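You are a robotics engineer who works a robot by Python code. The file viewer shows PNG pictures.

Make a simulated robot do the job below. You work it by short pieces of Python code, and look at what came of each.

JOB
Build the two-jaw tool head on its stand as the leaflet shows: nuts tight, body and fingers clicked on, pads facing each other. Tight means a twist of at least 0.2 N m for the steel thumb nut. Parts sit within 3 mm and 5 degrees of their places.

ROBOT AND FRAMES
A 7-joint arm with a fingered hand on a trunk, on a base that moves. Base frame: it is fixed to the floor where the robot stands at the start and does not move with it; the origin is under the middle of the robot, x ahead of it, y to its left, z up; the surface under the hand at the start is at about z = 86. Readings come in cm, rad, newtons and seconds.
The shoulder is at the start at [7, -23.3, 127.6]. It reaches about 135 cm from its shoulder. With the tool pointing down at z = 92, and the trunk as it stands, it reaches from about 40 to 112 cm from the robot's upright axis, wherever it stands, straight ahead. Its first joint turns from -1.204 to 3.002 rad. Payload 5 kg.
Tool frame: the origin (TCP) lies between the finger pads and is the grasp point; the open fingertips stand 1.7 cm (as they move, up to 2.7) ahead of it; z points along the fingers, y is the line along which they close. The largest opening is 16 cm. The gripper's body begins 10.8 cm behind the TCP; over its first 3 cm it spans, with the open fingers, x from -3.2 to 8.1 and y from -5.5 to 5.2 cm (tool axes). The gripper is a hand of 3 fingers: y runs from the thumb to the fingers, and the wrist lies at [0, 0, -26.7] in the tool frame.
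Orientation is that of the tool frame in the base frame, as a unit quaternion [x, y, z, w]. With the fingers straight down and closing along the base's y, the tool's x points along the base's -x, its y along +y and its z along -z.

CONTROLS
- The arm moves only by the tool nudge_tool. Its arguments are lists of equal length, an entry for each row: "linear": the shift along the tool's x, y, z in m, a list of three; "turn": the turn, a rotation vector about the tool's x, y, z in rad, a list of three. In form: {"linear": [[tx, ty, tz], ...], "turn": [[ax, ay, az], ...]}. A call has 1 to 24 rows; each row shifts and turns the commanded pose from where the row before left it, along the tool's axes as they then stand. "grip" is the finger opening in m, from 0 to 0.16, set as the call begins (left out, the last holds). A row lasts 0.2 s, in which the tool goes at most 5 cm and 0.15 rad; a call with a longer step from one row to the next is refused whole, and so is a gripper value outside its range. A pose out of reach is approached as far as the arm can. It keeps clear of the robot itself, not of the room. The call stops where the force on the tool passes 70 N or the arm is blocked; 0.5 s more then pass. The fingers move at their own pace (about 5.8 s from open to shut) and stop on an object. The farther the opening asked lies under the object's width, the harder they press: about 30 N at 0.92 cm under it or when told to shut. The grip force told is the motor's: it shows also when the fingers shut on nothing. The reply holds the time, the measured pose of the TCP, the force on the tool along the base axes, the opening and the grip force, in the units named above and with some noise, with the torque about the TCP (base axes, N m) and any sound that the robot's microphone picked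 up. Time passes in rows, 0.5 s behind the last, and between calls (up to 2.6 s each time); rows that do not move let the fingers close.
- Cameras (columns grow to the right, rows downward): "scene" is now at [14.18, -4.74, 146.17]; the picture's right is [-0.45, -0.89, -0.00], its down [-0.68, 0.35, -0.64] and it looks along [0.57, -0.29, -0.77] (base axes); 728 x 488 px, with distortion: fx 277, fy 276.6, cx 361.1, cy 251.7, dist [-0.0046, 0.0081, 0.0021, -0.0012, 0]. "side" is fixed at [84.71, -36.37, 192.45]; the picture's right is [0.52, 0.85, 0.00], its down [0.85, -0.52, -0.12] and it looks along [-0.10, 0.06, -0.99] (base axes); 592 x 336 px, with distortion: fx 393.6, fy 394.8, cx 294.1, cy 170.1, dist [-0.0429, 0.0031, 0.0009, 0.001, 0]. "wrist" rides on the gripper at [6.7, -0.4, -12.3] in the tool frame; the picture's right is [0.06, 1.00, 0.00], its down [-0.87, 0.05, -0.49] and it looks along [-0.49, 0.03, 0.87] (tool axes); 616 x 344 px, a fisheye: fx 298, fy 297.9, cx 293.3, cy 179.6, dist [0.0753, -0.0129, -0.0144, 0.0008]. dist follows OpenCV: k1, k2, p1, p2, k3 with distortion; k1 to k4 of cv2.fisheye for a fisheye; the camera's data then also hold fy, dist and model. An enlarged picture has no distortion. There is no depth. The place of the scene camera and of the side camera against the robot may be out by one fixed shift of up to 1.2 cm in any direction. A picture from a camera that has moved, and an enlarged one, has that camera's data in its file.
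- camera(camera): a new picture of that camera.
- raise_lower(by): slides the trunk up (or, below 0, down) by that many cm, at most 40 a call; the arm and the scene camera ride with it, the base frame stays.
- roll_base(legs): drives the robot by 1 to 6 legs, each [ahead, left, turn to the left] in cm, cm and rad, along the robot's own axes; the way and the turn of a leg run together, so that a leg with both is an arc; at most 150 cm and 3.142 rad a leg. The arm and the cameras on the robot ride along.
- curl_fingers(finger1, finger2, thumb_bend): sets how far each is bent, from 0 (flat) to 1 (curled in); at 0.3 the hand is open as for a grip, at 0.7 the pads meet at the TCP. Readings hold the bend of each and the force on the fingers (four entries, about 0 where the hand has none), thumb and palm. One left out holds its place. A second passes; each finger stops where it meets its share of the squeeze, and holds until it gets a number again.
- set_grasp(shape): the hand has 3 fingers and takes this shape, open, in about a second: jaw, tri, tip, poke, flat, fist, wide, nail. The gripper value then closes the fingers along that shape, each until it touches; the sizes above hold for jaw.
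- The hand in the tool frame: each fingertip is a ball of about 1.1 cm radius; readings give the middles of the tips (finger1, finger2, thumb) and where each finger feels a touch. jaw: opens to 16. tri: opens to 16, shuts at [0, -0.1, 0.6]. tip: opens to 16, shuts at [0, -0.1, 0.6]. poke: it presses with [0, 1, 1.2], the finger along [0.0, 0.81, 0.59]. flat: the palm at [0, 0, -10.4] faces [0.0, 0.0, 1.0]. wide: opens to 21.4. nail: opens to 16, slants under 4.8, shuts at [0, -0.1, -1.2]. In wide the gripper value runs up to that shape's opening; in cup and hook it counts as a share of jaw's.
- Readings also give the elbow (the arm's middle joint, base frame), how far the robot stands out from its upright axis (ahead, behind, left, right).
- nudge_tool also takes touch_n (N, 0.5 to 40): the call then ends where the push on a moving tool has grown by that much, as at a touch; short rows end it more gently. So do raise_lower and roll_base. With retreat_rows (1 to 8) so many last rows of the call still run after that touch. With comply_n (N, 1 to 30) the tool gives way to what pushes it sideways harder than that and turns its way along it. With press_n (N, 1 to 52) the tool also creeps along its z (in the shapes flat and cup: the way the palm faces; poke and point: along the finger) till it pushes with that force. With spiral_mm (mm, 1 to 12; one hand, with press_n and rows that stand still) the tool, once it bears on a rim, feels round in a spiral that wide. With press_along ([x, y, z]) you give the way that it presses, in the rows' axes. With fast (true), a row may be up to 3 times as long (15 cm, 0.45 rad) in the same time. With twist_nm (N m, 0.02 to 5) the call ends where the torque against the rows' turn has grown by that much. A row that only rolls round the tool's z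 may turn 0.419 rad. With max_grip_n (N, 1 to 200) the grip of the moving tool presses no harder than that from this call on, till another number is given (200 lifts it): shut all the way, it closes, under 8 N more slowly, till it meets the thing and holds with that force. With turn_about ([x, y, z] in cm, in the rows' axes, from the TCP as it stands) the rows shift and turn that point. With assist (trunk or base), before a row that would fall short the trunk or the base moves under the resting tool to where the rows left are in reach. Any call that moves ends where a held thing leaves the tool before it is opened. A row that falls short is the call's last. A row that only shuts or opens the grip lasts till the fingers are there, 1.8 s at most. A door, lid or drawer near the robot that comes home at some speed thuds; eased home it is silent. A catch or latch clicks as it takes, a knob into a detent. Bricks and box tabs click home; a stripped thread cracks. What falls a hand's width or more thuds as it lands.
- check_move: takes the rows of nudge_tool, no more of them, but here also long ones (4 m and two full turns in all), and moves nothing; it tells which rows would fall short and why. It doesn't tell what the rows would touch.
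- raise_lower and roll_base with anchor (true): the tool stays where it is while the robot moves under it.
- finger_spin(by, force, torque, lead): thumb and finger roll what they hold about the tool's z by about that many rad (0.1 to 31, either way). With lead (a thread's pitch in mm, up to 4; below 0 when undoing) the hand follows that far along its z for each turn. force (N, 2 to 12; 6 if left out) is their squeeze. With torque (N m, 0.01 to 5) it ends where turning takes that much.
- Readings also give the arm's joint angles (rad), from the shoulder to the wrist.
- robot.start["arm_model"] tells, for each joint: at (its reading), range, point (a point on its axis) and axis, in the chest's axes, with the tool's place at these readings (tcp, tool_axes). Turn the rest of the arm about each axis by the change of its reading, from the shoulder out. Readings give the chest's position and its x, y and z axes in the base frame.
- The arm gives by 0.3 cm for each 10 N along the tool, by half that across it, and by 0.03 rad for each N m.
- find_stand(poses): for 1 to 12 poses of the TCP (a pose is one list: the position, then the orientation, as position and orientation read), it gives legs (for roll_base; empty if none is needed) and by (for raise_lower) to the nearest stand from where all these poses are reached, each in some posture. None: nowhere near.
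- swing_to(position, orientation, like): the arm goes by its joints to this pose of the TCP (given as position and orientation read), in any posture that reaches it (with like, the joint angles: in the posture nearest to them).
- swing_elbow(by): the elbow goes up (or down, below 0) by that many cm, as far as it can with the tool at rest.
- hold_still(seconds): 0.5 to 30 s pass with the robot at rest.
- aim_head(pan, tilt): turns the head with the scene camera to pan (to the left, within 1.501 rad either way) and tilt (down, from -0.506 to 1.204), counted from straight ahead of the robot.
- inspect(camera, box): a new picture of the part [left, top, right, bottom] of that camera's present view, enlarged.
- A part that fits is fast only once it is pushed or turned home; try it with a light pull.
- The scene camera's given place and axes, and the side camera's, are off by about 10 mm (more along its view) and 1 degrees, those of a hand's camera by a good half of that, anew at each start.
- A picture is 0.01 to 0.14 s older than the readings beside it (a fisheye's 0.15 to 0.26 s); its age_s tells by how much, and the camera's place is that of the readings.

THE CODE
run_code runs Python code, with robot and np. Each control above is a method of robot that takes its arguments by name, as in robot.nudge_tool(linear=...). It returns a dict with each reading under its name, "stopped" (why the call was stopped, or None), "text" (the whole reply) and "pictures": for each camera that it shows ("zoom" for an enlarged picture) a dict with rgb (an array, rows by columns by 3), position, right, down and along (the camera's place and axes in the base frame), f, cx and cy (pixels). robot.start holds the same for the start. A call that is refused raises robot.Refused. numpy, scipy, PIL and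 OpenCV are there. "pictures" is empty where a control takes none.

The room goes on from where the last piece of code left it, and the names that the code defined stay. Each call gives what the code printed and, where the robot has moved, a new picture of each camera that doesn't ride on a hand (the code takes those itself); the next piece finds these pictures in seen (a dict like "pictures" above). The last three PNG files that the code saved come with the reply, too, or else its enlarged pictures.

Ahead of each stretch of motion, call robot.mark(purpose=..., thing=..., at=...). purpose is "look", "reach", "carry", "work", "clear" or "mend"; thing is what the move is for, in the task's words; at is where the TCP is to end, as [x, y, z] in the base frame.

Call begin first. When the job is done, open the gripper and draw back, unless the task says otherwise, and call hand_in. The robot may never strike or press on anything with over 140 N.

Request:
begin()

```text
The code runs in /workdir/runs/start0.
time: 0.0
position: [79.52, -9.4, 110.98]
orientation: [0.0, 1.0, 0.0, -0.002]
wrist_force: [-0.5, 0.4, 0.5]
torque: [-0.02, 0.02, -0.03]
finger_gap: 15.96
gripper_force: 0.1
shape: jaw
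bend: [0.3, 0.3, 0.3]
finger forces: [0.0, 0.0, 0.0, 0.0, 0.1, 0.0]
fingertips: [[1.5, 9.07, 0.69], [-1.55, 9.05, 0.7], [-0.04, -9.17, 0.51]]
joint angles: [2.026, 0.45, -1.854, 1.658, -1.463, 0.394, 1.173]
elbow: [54.23, -44.37, 149.56]
trunk travel left (down, up): [-66.6, 27.4]
robot x, y, heading: [-0.19, 0.05, 0.0]
stands out: [85.6, 28.0, 28.0, 53.9]
chest position: [0.62, -0.3, 127.68]
chest axes: [[1.0, 0.0, -0.005], [0.0, 1.0, 0.003], [0.005, -0.003, 1.0]]
head pan, tilt: [-0.469, 0.867]
at 0 s; pictures: scene, side
```

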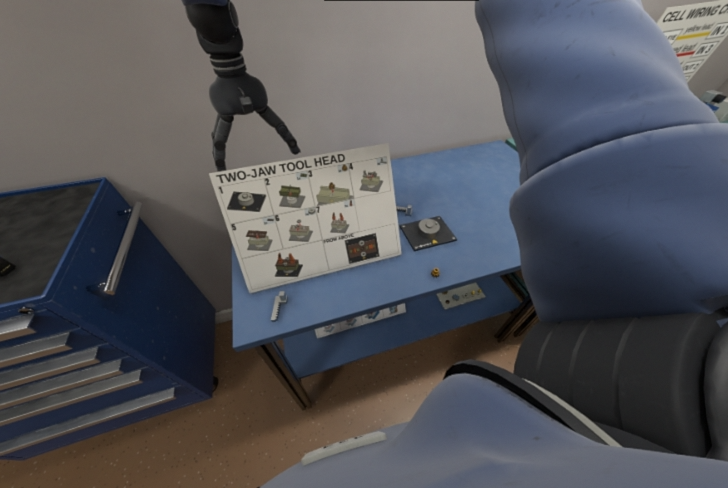

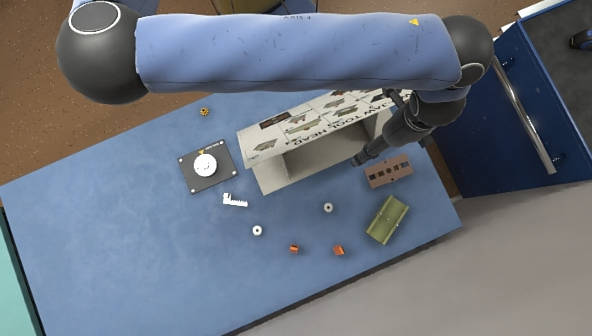

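```python
print(robot.start.keys())
print(robot.start['arm_model'])
from PIL import Image
def save(p,name,s=1):
    im=Image.fromarray(p['rgb'].astype('uint8'))
    if s!=1: im=im.resize((int(im.width*s),int(im.height*s)),Image.LANCZOS)
    im.save(name)
r=robot.inspect(camera='scene',box=[205,135,410,300])
z=r['pictures']['zoom']; print(z['rgb'].shape,{k:v for k,v in z.items() if k!='rgb'})
save(z,'a.png',1.5)
```

```text
dict_keys(['stopped', 'text', 'time', 'position', 'orientation', 'wrist_force', 'torque', 'finger_gap', 'gripper_force', 'shape', 'bend', 'finger forces', 'fingertips', 'joint angles', 'elbow', 'trunk travel left (down, up)', 'robot x, y, heading', 'stands out', 'chest position', 'chest axes', 'head pan, tilt', 'pictures', 'arm_model'])
{'at': [2.0265, 0.4496, -1.85302, 1.65824, -1.46189, 0.39514, 1.17234], 'range': [[-1.15192, 2.96706], [-0.40143, 2.56563], [-2.56563, 2.56563], [0.03491, 2.51327], [-1.46608, 1.46608], [-2.00713, 2.00713], [-3.00197, 3.00197]], 'point': [[6.37, -14.14, 0.13], [6.37, -22.93, 0.16], [19.96, -30.23, 6.92], [53.55, -44.01, 22.46], [74.78, -7.21, 19.65], [78.2, -8.66, 10.99], [78.25, -8.69, 5.49]], 'axis': [[0.0, -1.0, 0.003], [0.4445, -0.0027, -0.8958], [0.8068, -0.4334, 0.4016], [-0.3185, 0.2536, 0.9134], [0.8471, -0.3562, 0.3943], [0.3882, 0.9216, -0.0016], [0.0088, -0.0054, -0.9999]], 'slides': [False, False, False, False, False, False, False], 'tcp': [78.44, -8.8, -15.68], 'tool_axes': [[-1.0, 0.0003, -0.0088], [0.0003, 1.0, -0.0054], [0.0088, -0.0054, -0.9999]]}
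(485, 728, 3) {'position': array([ 14.18,  -4.74, 146.17]), 'right': array([-4.530e-01, -8.915e-01, -5.000e-04]), 'down': array([-0.6827,  0.3472, -0.643 ]), 'along': array([ 0.5734, -0.2909, -0.7659]), 'f': 811.3, 'cx': 520.5, 'cy': 343.6, 'age_s': 0.102}
at 0 s; pictures: a.png
```

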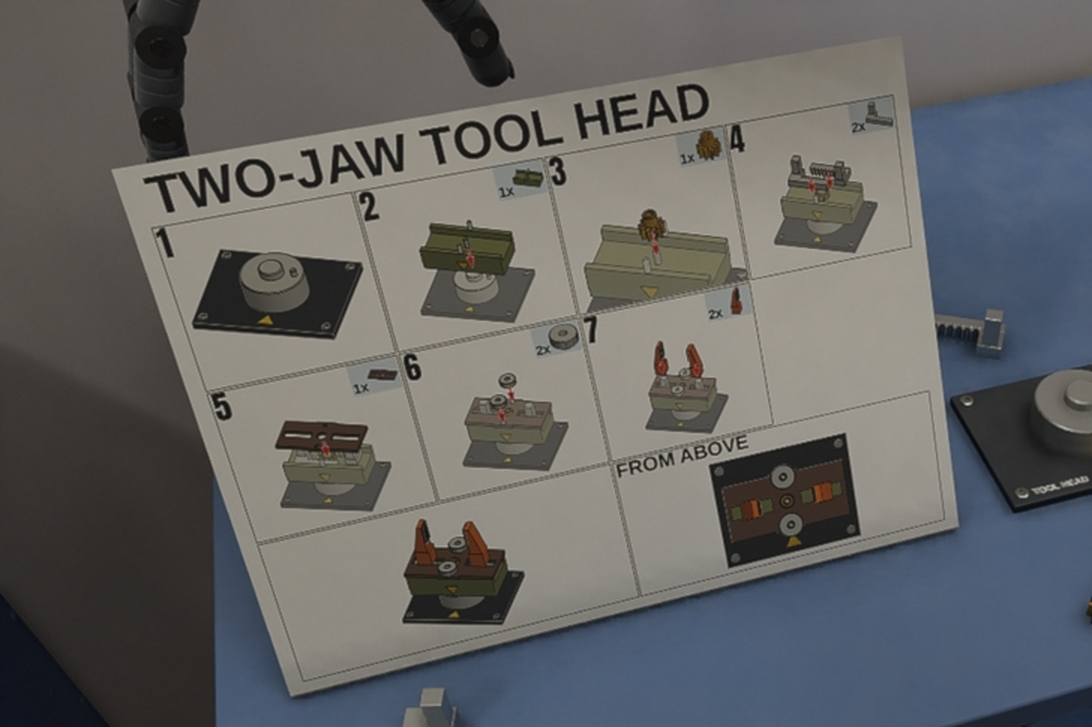

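```python
def zoom(cam,box,name=None,s=1.5):
    r=robot.inspect(camera=cam,box=box)
    z=r['pictures']['zoom']
    if name: save(z,name,s)
    return z
zoom('scene',[218,172,312,222],'a.png',2)
zoom('scene',[305,155,395,210],'b.png',2)
zoom('scene',[228,205,322,260],'c.png',2)
```

```text
at 0 s; pictures: a.png, b.png, c.png
```

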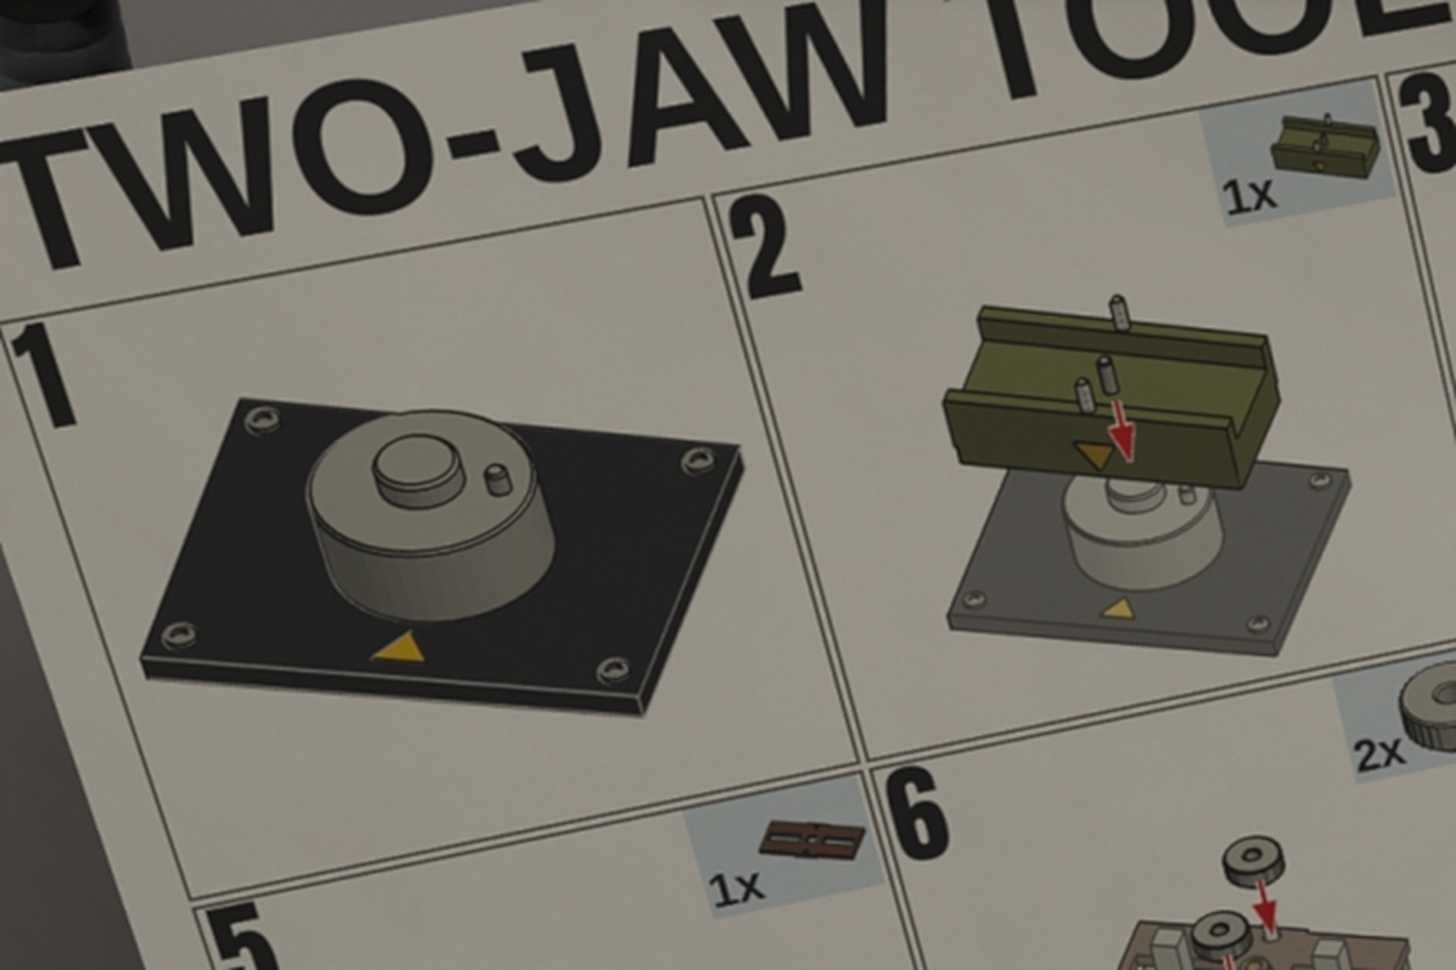

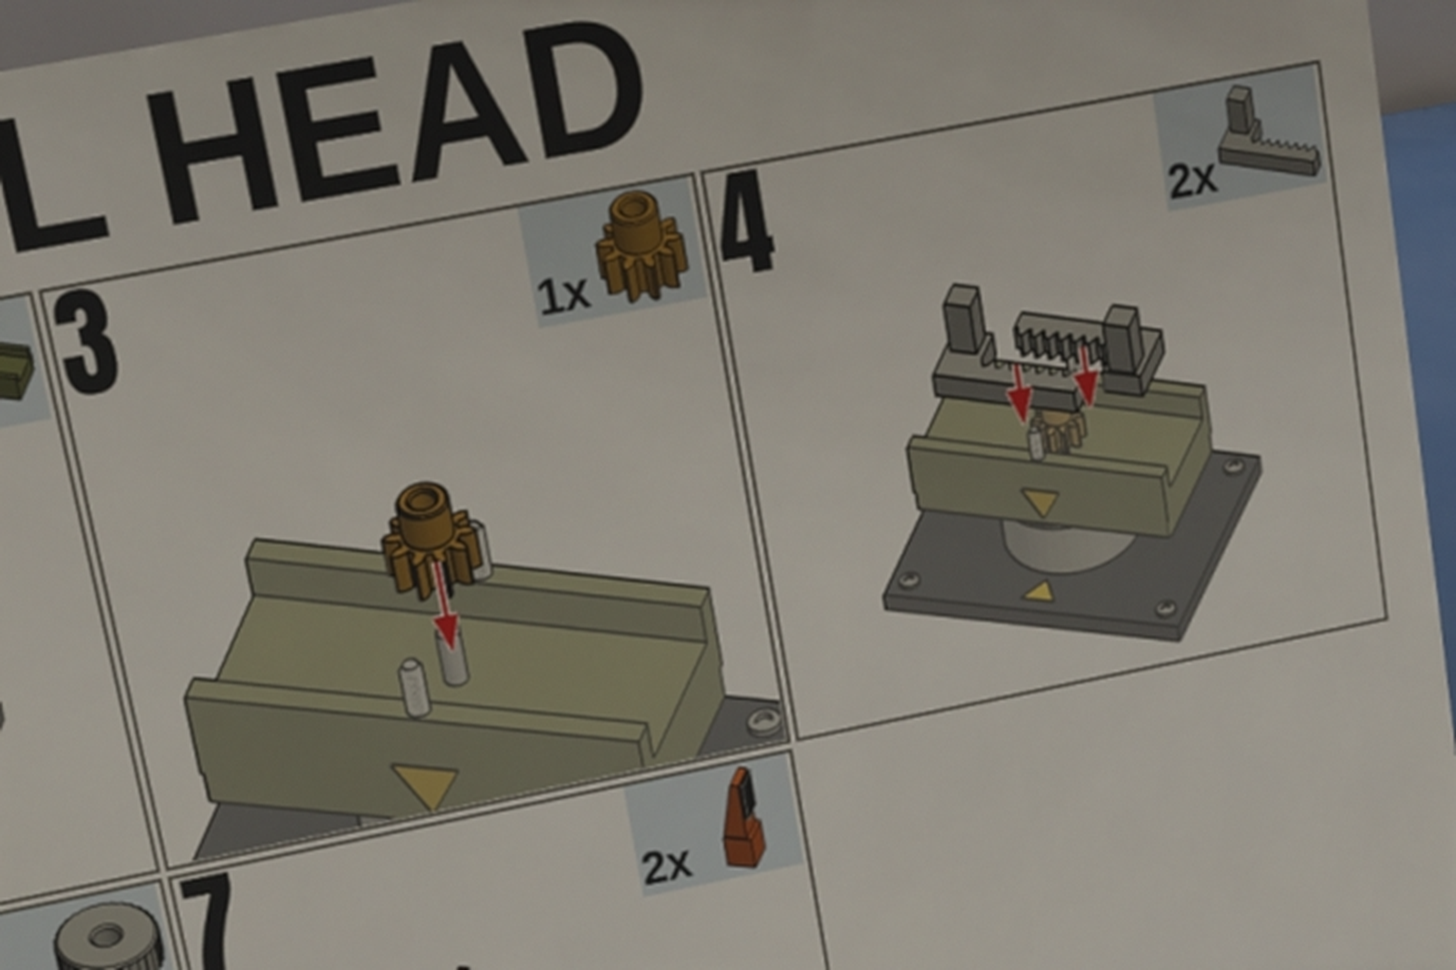

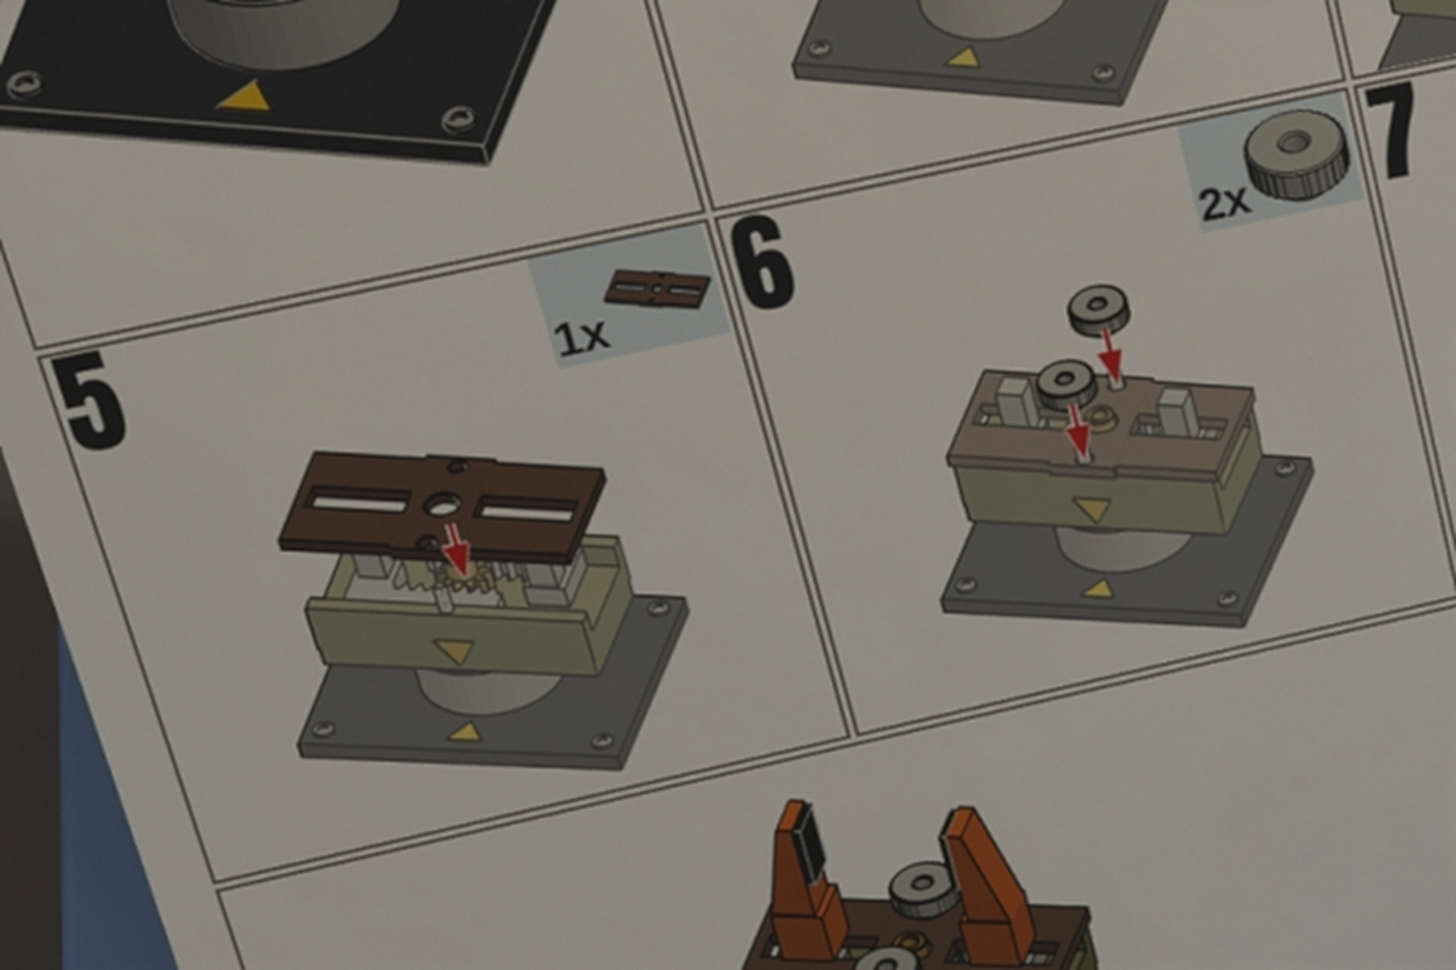

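```python
zoom('scene',[310,192,375,240],'a.png',2)
zoom('scene',[335,228,390,268],'b.png',2)
zoom('scene',[262,245,317,285],'c.png',2)
```

```text
at 0 s; pictures: a.png, b.png, c.png
```

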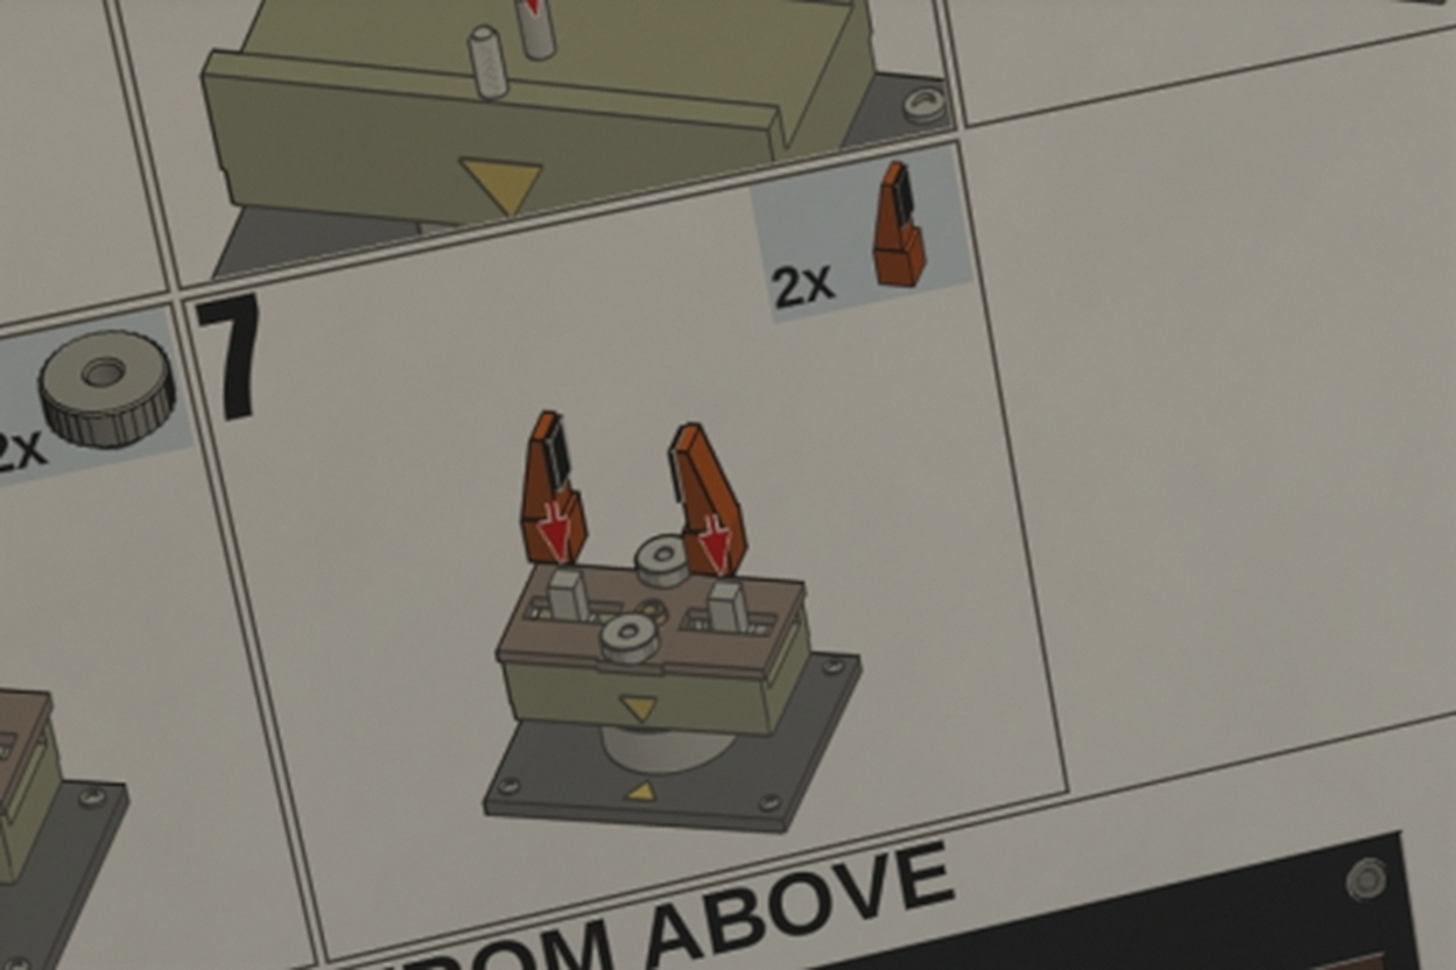

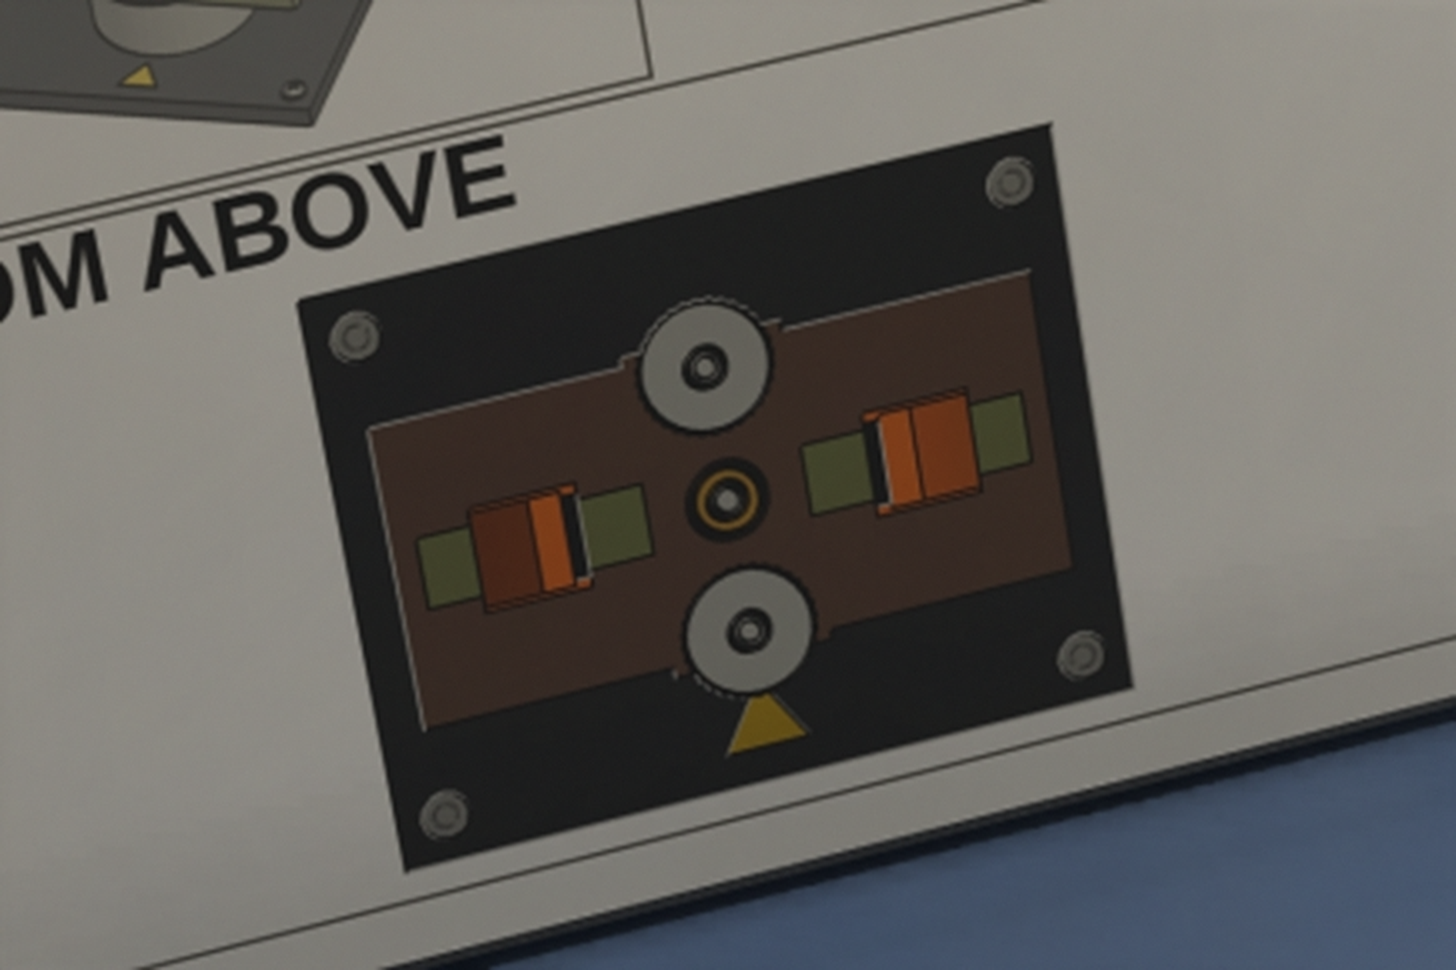

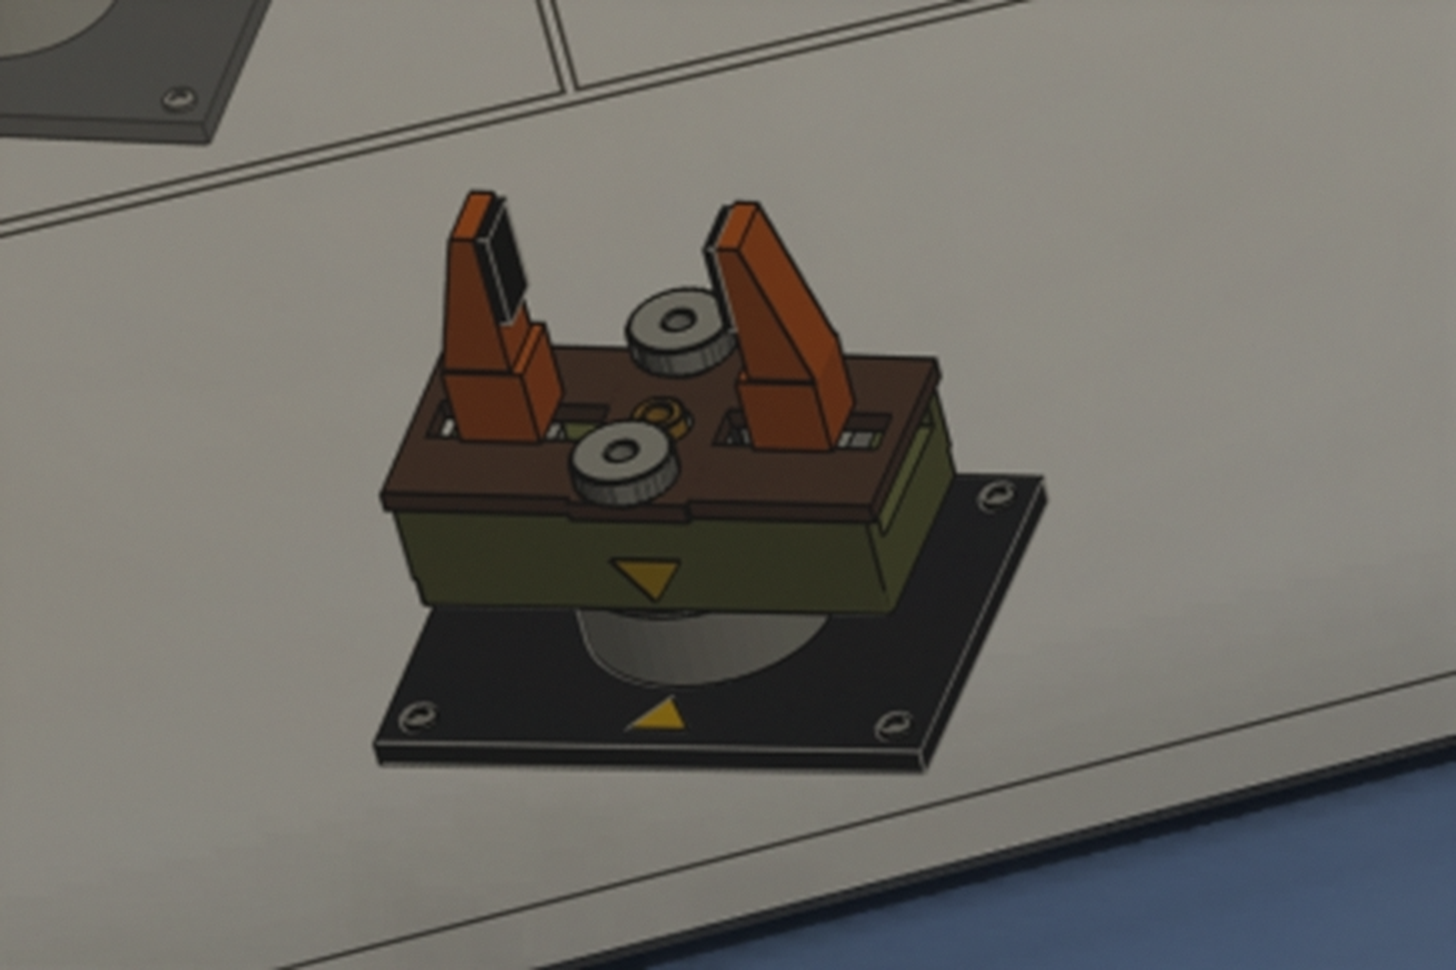

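```python
zs1=zoom('side',[170,95,290,215],'a.png',2.5)
zs2=zoom('side',[280,145,430,265],'b.png',2.5)
w0=robot.camera(camera='wrist')['pictures']['wrist']
print({k:v for k,v in w0.items() if k!='rgb'})
save(w0,'c.png',2)
print({k:v for k,v in zs1.items() if k!='rgb'},zs1['rgb'].shape)
for c in ['scene','side']: print({k:v for k,v in robot.start['pictures'][c].items() if k!='rgb'})
```

```text
{'position': array([ 73.09,  -9.82, 123.17]), 'right': array([-0.0623,  0.9981,  0.0018]), 'down': array([0.8706, 0.0535, 0.4892]), 'along': array([ 0.4881,  0.0321, -0.8722]), 'f': 298.0, 'cx': 293.3, 'cy': 179.6, 'fy': 297.9, 'dist': array([ 0.0753, -0.0129, -0.0144,  0.0008]), 'model': 'fisheye', 'age_s': 0.212}
{'position': array([ 84.71, -36.37, 192.45]), 'right': array([0.5211, 0.8535, 0.    ]), 'down': array([ 0.8471, -0.5172, -0.122 ]), 'along': array([-0.1042,  0.0636, -0.9925]), 'f': 1094.0, 'cx': 475.4, 'cy': 209.6, 'age_s': 0.078} (335, 592, 3)
{'position': array([ 14.18,  -4.74, 146.17]), 'right': array([-4.530e-01, -8.915e-01, -5.000e-04]), 'down': array([-0.6827,  0.3472, -0.643 ]), 'along': array([ 0.5734, -0.2909, -0.7659]), 'f': 277.0, 'cx': 361.1, 'cy': 251.7, 'fy': 276.6, 'dist': array([-0.0046,  0.0081,  0.0021, -0.0012,  0.    ]), 'model': 'radial', 'age_s': 0.102}
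{'position': array([ 84.71, -36.37, 192.45]), 'right': array([0.5211, 0.8535, 0.    ]), 'down': array([ 0.8471, -0.5172, -0.122 ]), 'along': array([-0.1042,  0.0636, -0.9925]), 'f': 393.6, 'cx': 294.1, 'cy': 170.1, 'fy': 394.8, 'dist': array([-0.0429,  0.0031,  0.0009,  0.001 ,  0.    ]), 'model': 'radial', 'age_s': 0.078}
at 0 s; pictures: a.png, b.png, c.png
```

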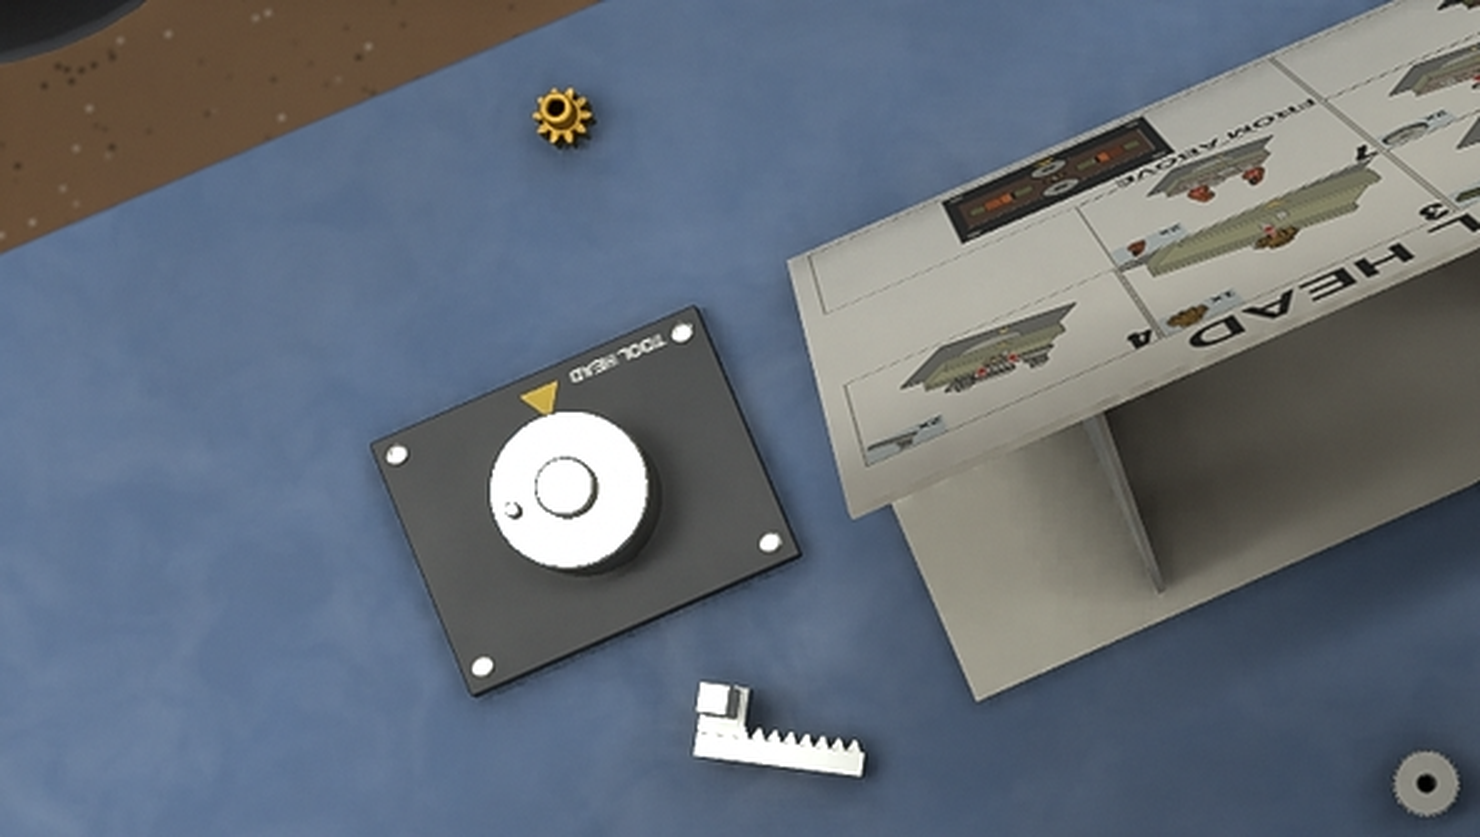

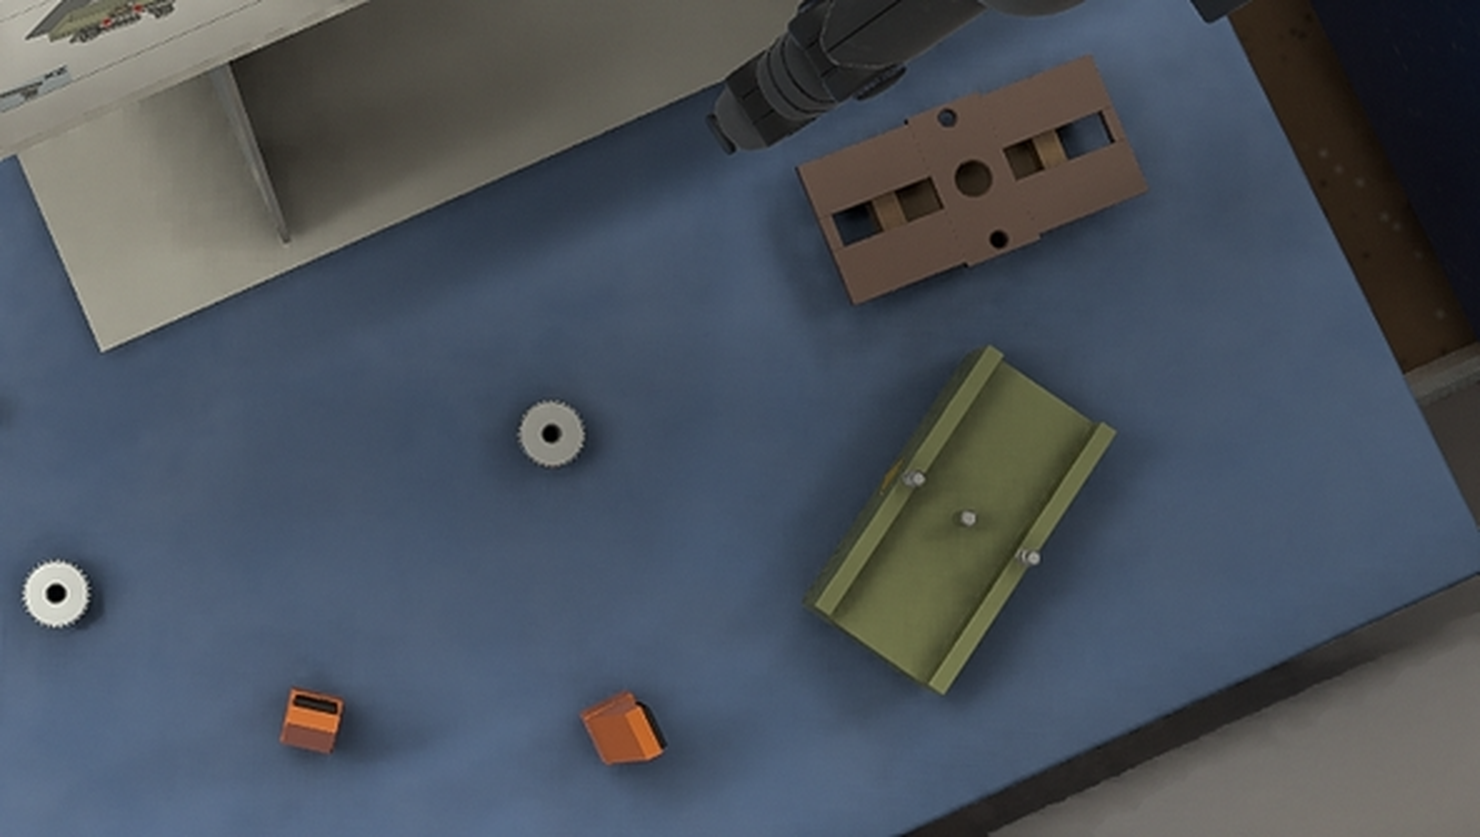

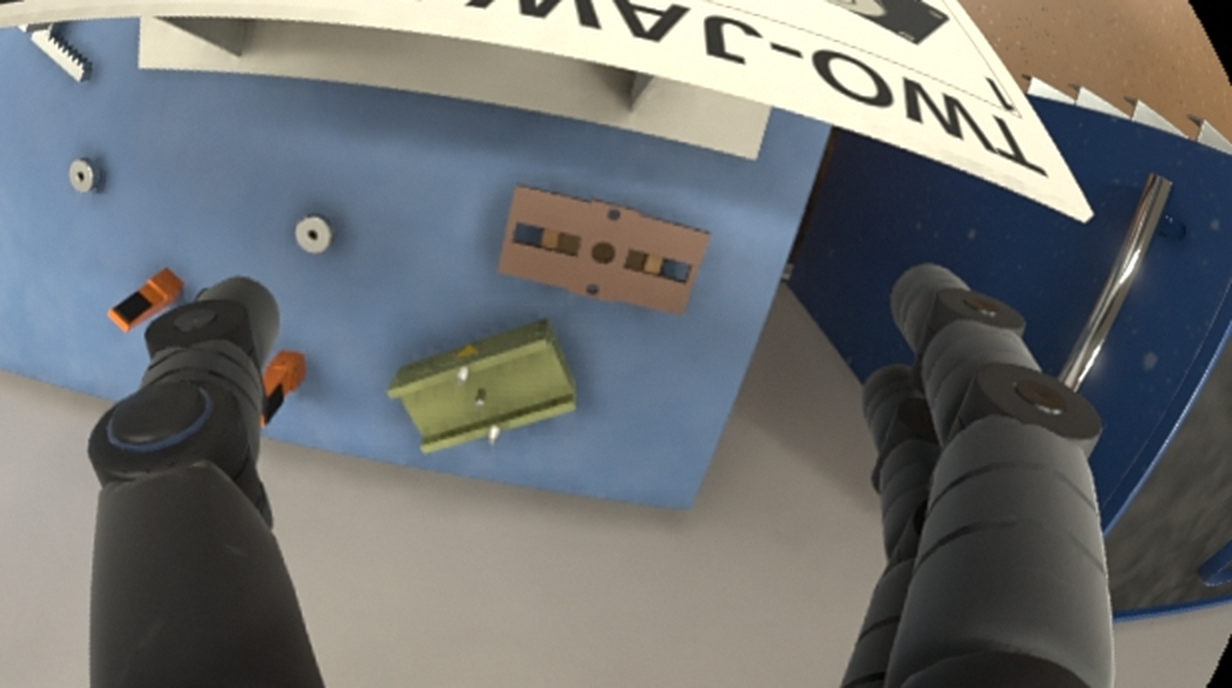

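```python
import cv2, pickle
from scipy.spatial.transform import Rotation as Rot
from scipy.optimize import least_squares
def camR(p): return np.array([p['right'],p['down'],p['along']],float).T
def Kof(p): return np.array([[p['f'],0,p['cx']],[0,p.get('fy',p['f']),p['cy']],[0,0,1.]])
def ray_c(p,uv):
    uv=np.array(uv,float).reshape(-1,1,2)
    m=p.get('model')
    if m=='fisheye': n=cv2.fisheye.undistortPoints(uv,Kof(p),np.array(p['dist'],float))
    elif m: n=cv2.undistortPoints(uv,Kof(p),np.array(p['dist'],float))
    else: n=(uv-[p['cx'],p['cy']])/p['f']
    n=n.reshape(-1,2); d=np.c_[n,np.ones(len(n))]
    return d/np.linalg.norm(d,axis=1,keepdims=True)
def ray(p,uv): return ray_c(p,uv)@camR(p).T
def onz(p,uv,z):
    d=ray(p,uv); o=np.array(p['position'],float)
    return (o+d*((z-o[2])/d[:,2:3])).squeeze()
def proj_c(p,Xc):
    Xc=np.array(Xc,float).reshape(-1,3); m=p.get('model')
    if m=='fisheye':
        r=np.hypot(Xc[:,0],Xc[:,1])+1e-12; th=np.arctan2(r,Xc[:,2]); k=p['dist']
        td=th*(1+k[0]*th**2+k[1]*th**4+k[2]*th**6+k[3]*th**8)
        return np.c_[p['f']*td*Xc[:,0]/r+p['cx'],p['fy']*td*Xc[:,1]/r+p['cy']]
    if m: return cv2.projectPoints(Xc,np.zeros(3),np.zeros(3),Kof(p),np.array(p['dist'],float))[0].reshape(-1,2)
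    return Xc[:,:2]/Xc[:,2:]*p['f']+[p['cx'],p['cy']]
def proj(p,X): return proj_c(p,(np.array(X,float).reshape(-1,3)-p['position'])@camR(p))
def tri(obs):
    A=np.zeros((3,3));b=np.zeros(3)
    for p,uv in obs:
        d=ray(p,uv)[0];M=np.eye(3)-np.outer(d,d);A+=M;b+=M@np.array(p['position'])
    X=np.linalg.solve(A,b)
    return X,[float(np.linalg.norm(np.cross(X-p['position'],ray(p,uv)[0]))) for p,uv in obs]
np.set_printoptions(precision=3,suppress=True,linewidth=150)
zc_stand=zoom('scene',[390,198,468,254],'a.png',2)
zc_pin=zoom('scene',[415,258,455,286],'b.png',2)
zc_rack=zoom('scene',[255,285,310,325],'c.png',2)
for z in (zc_stand,zc_pin,zc_rack): print(z['f'],z['cx'],z['cy'],z['rgb'].shape)
```

```text
2386.2 -222.2 465.2 (485, 728, 3)
4251.1 -771.5 -69.1 (485, 728, 3)
3358.5 1315.4 -402.7 (485, 728, 3)
at 0 s; pictures: a.png, b.png, c.png
```

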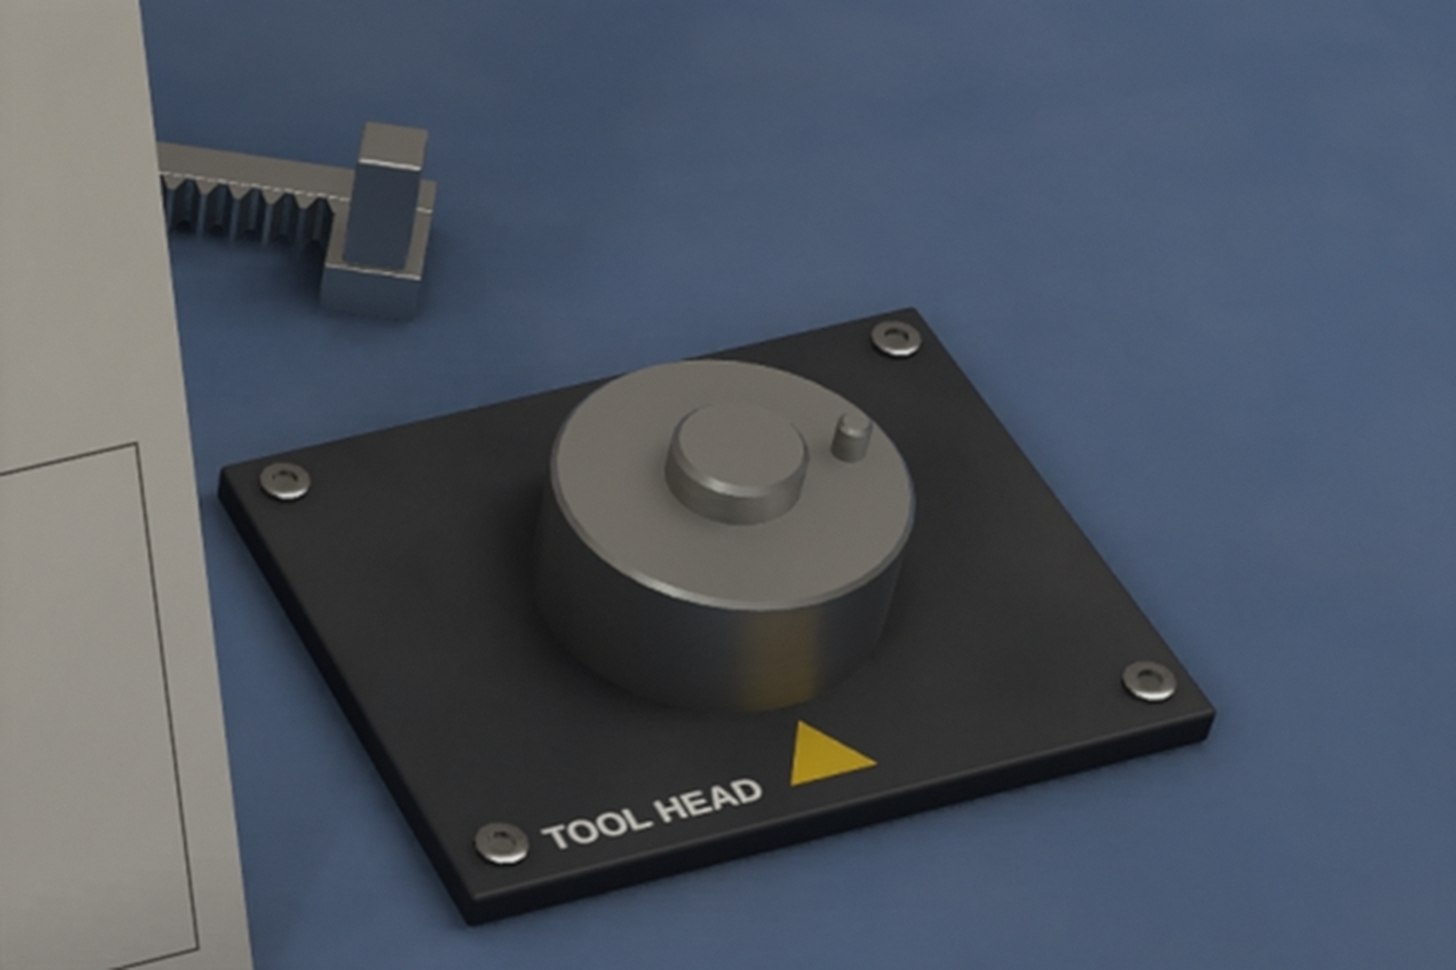

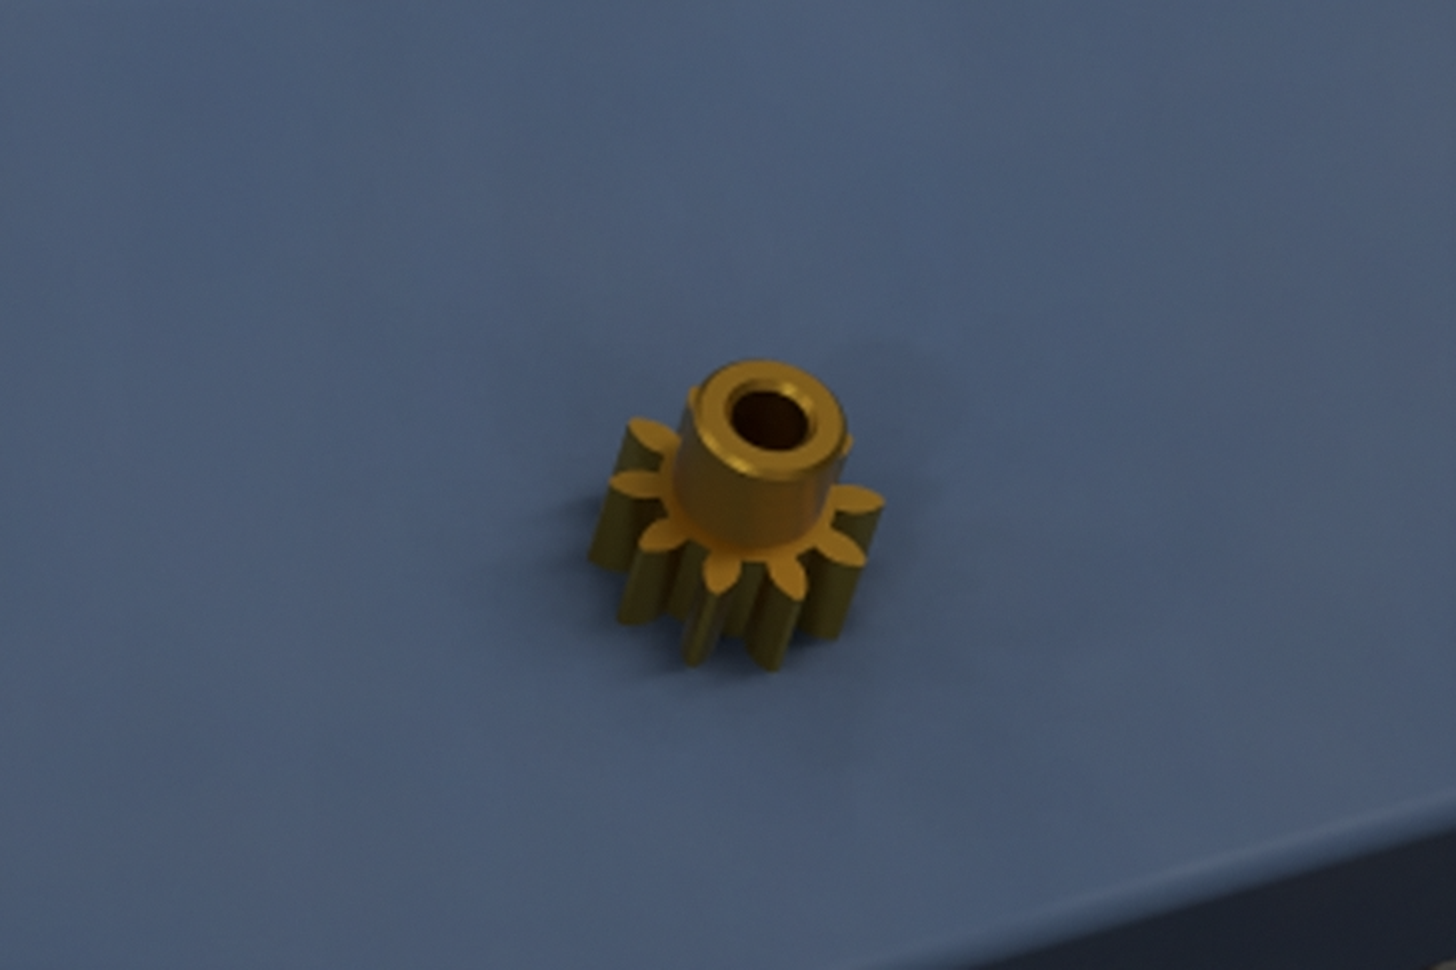

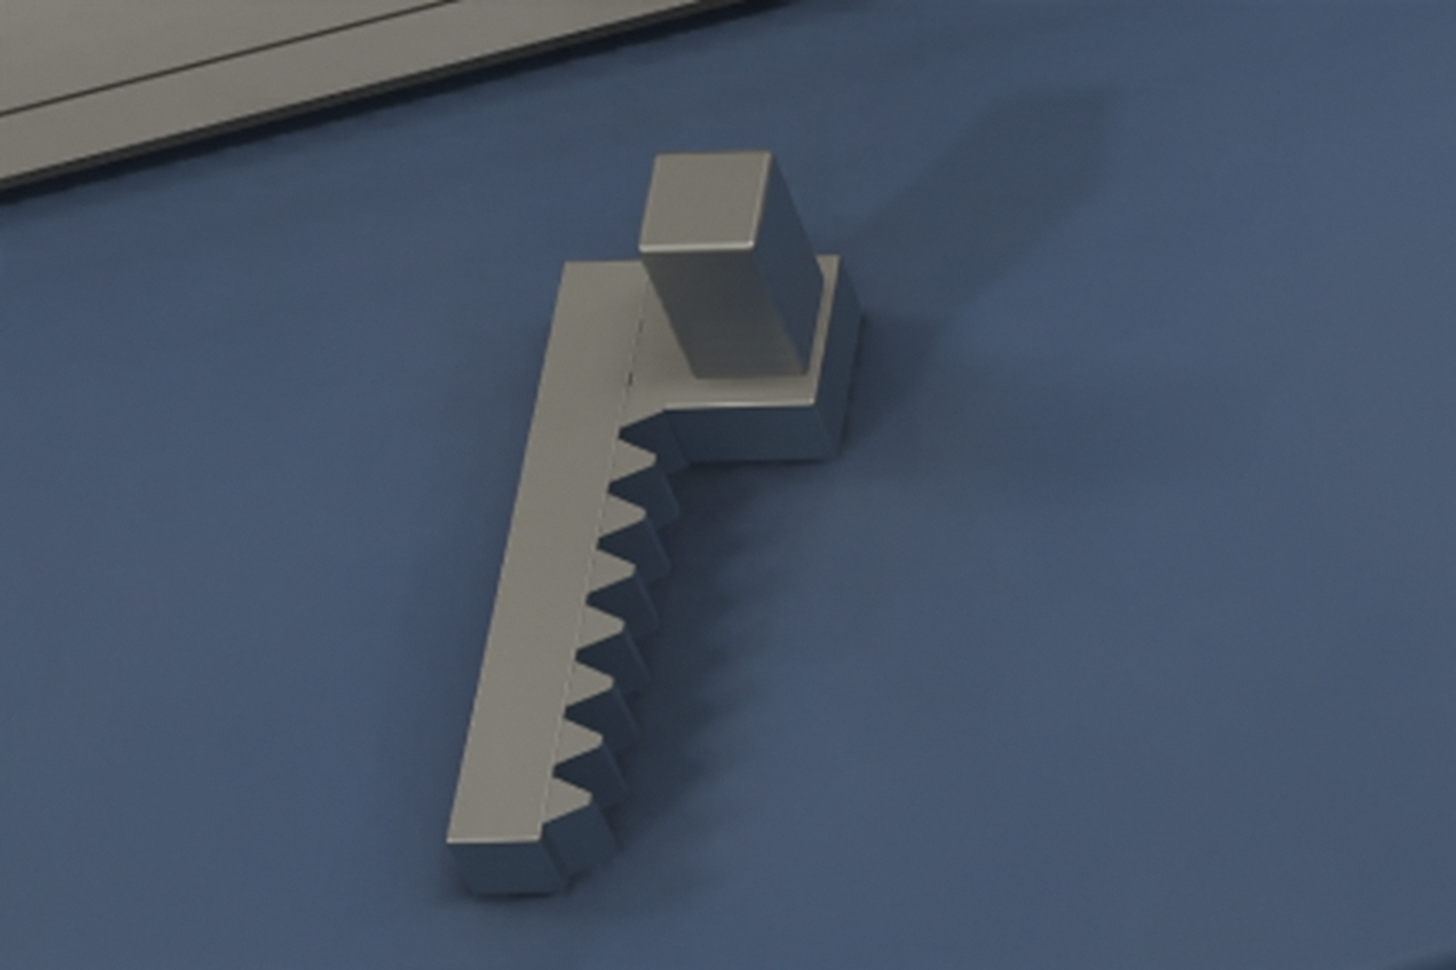

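```python
zs_stand=zoom('side',[172,136,242,198],'a.png',2.5)
zs_body=zoom('side',[355,190,420,248],'b.png',2.5)
zs_cover=zoom('side',[360,150,420,192],'c.png',2.5)
for z in (zs_stand,zs_body,zs_cover): print(z['f'],z['cx'],z['cy'],z['rgb'].shape)
```

```text
2119.4 766.8 184.1 (335, 592, 3)
2264.3 -243.3 -114.1 (335, 592, 3)
3136.3 -470.2 160.4 (335, 592, 3)
at 0 s; pictures: a.png, b.png, c.png
```

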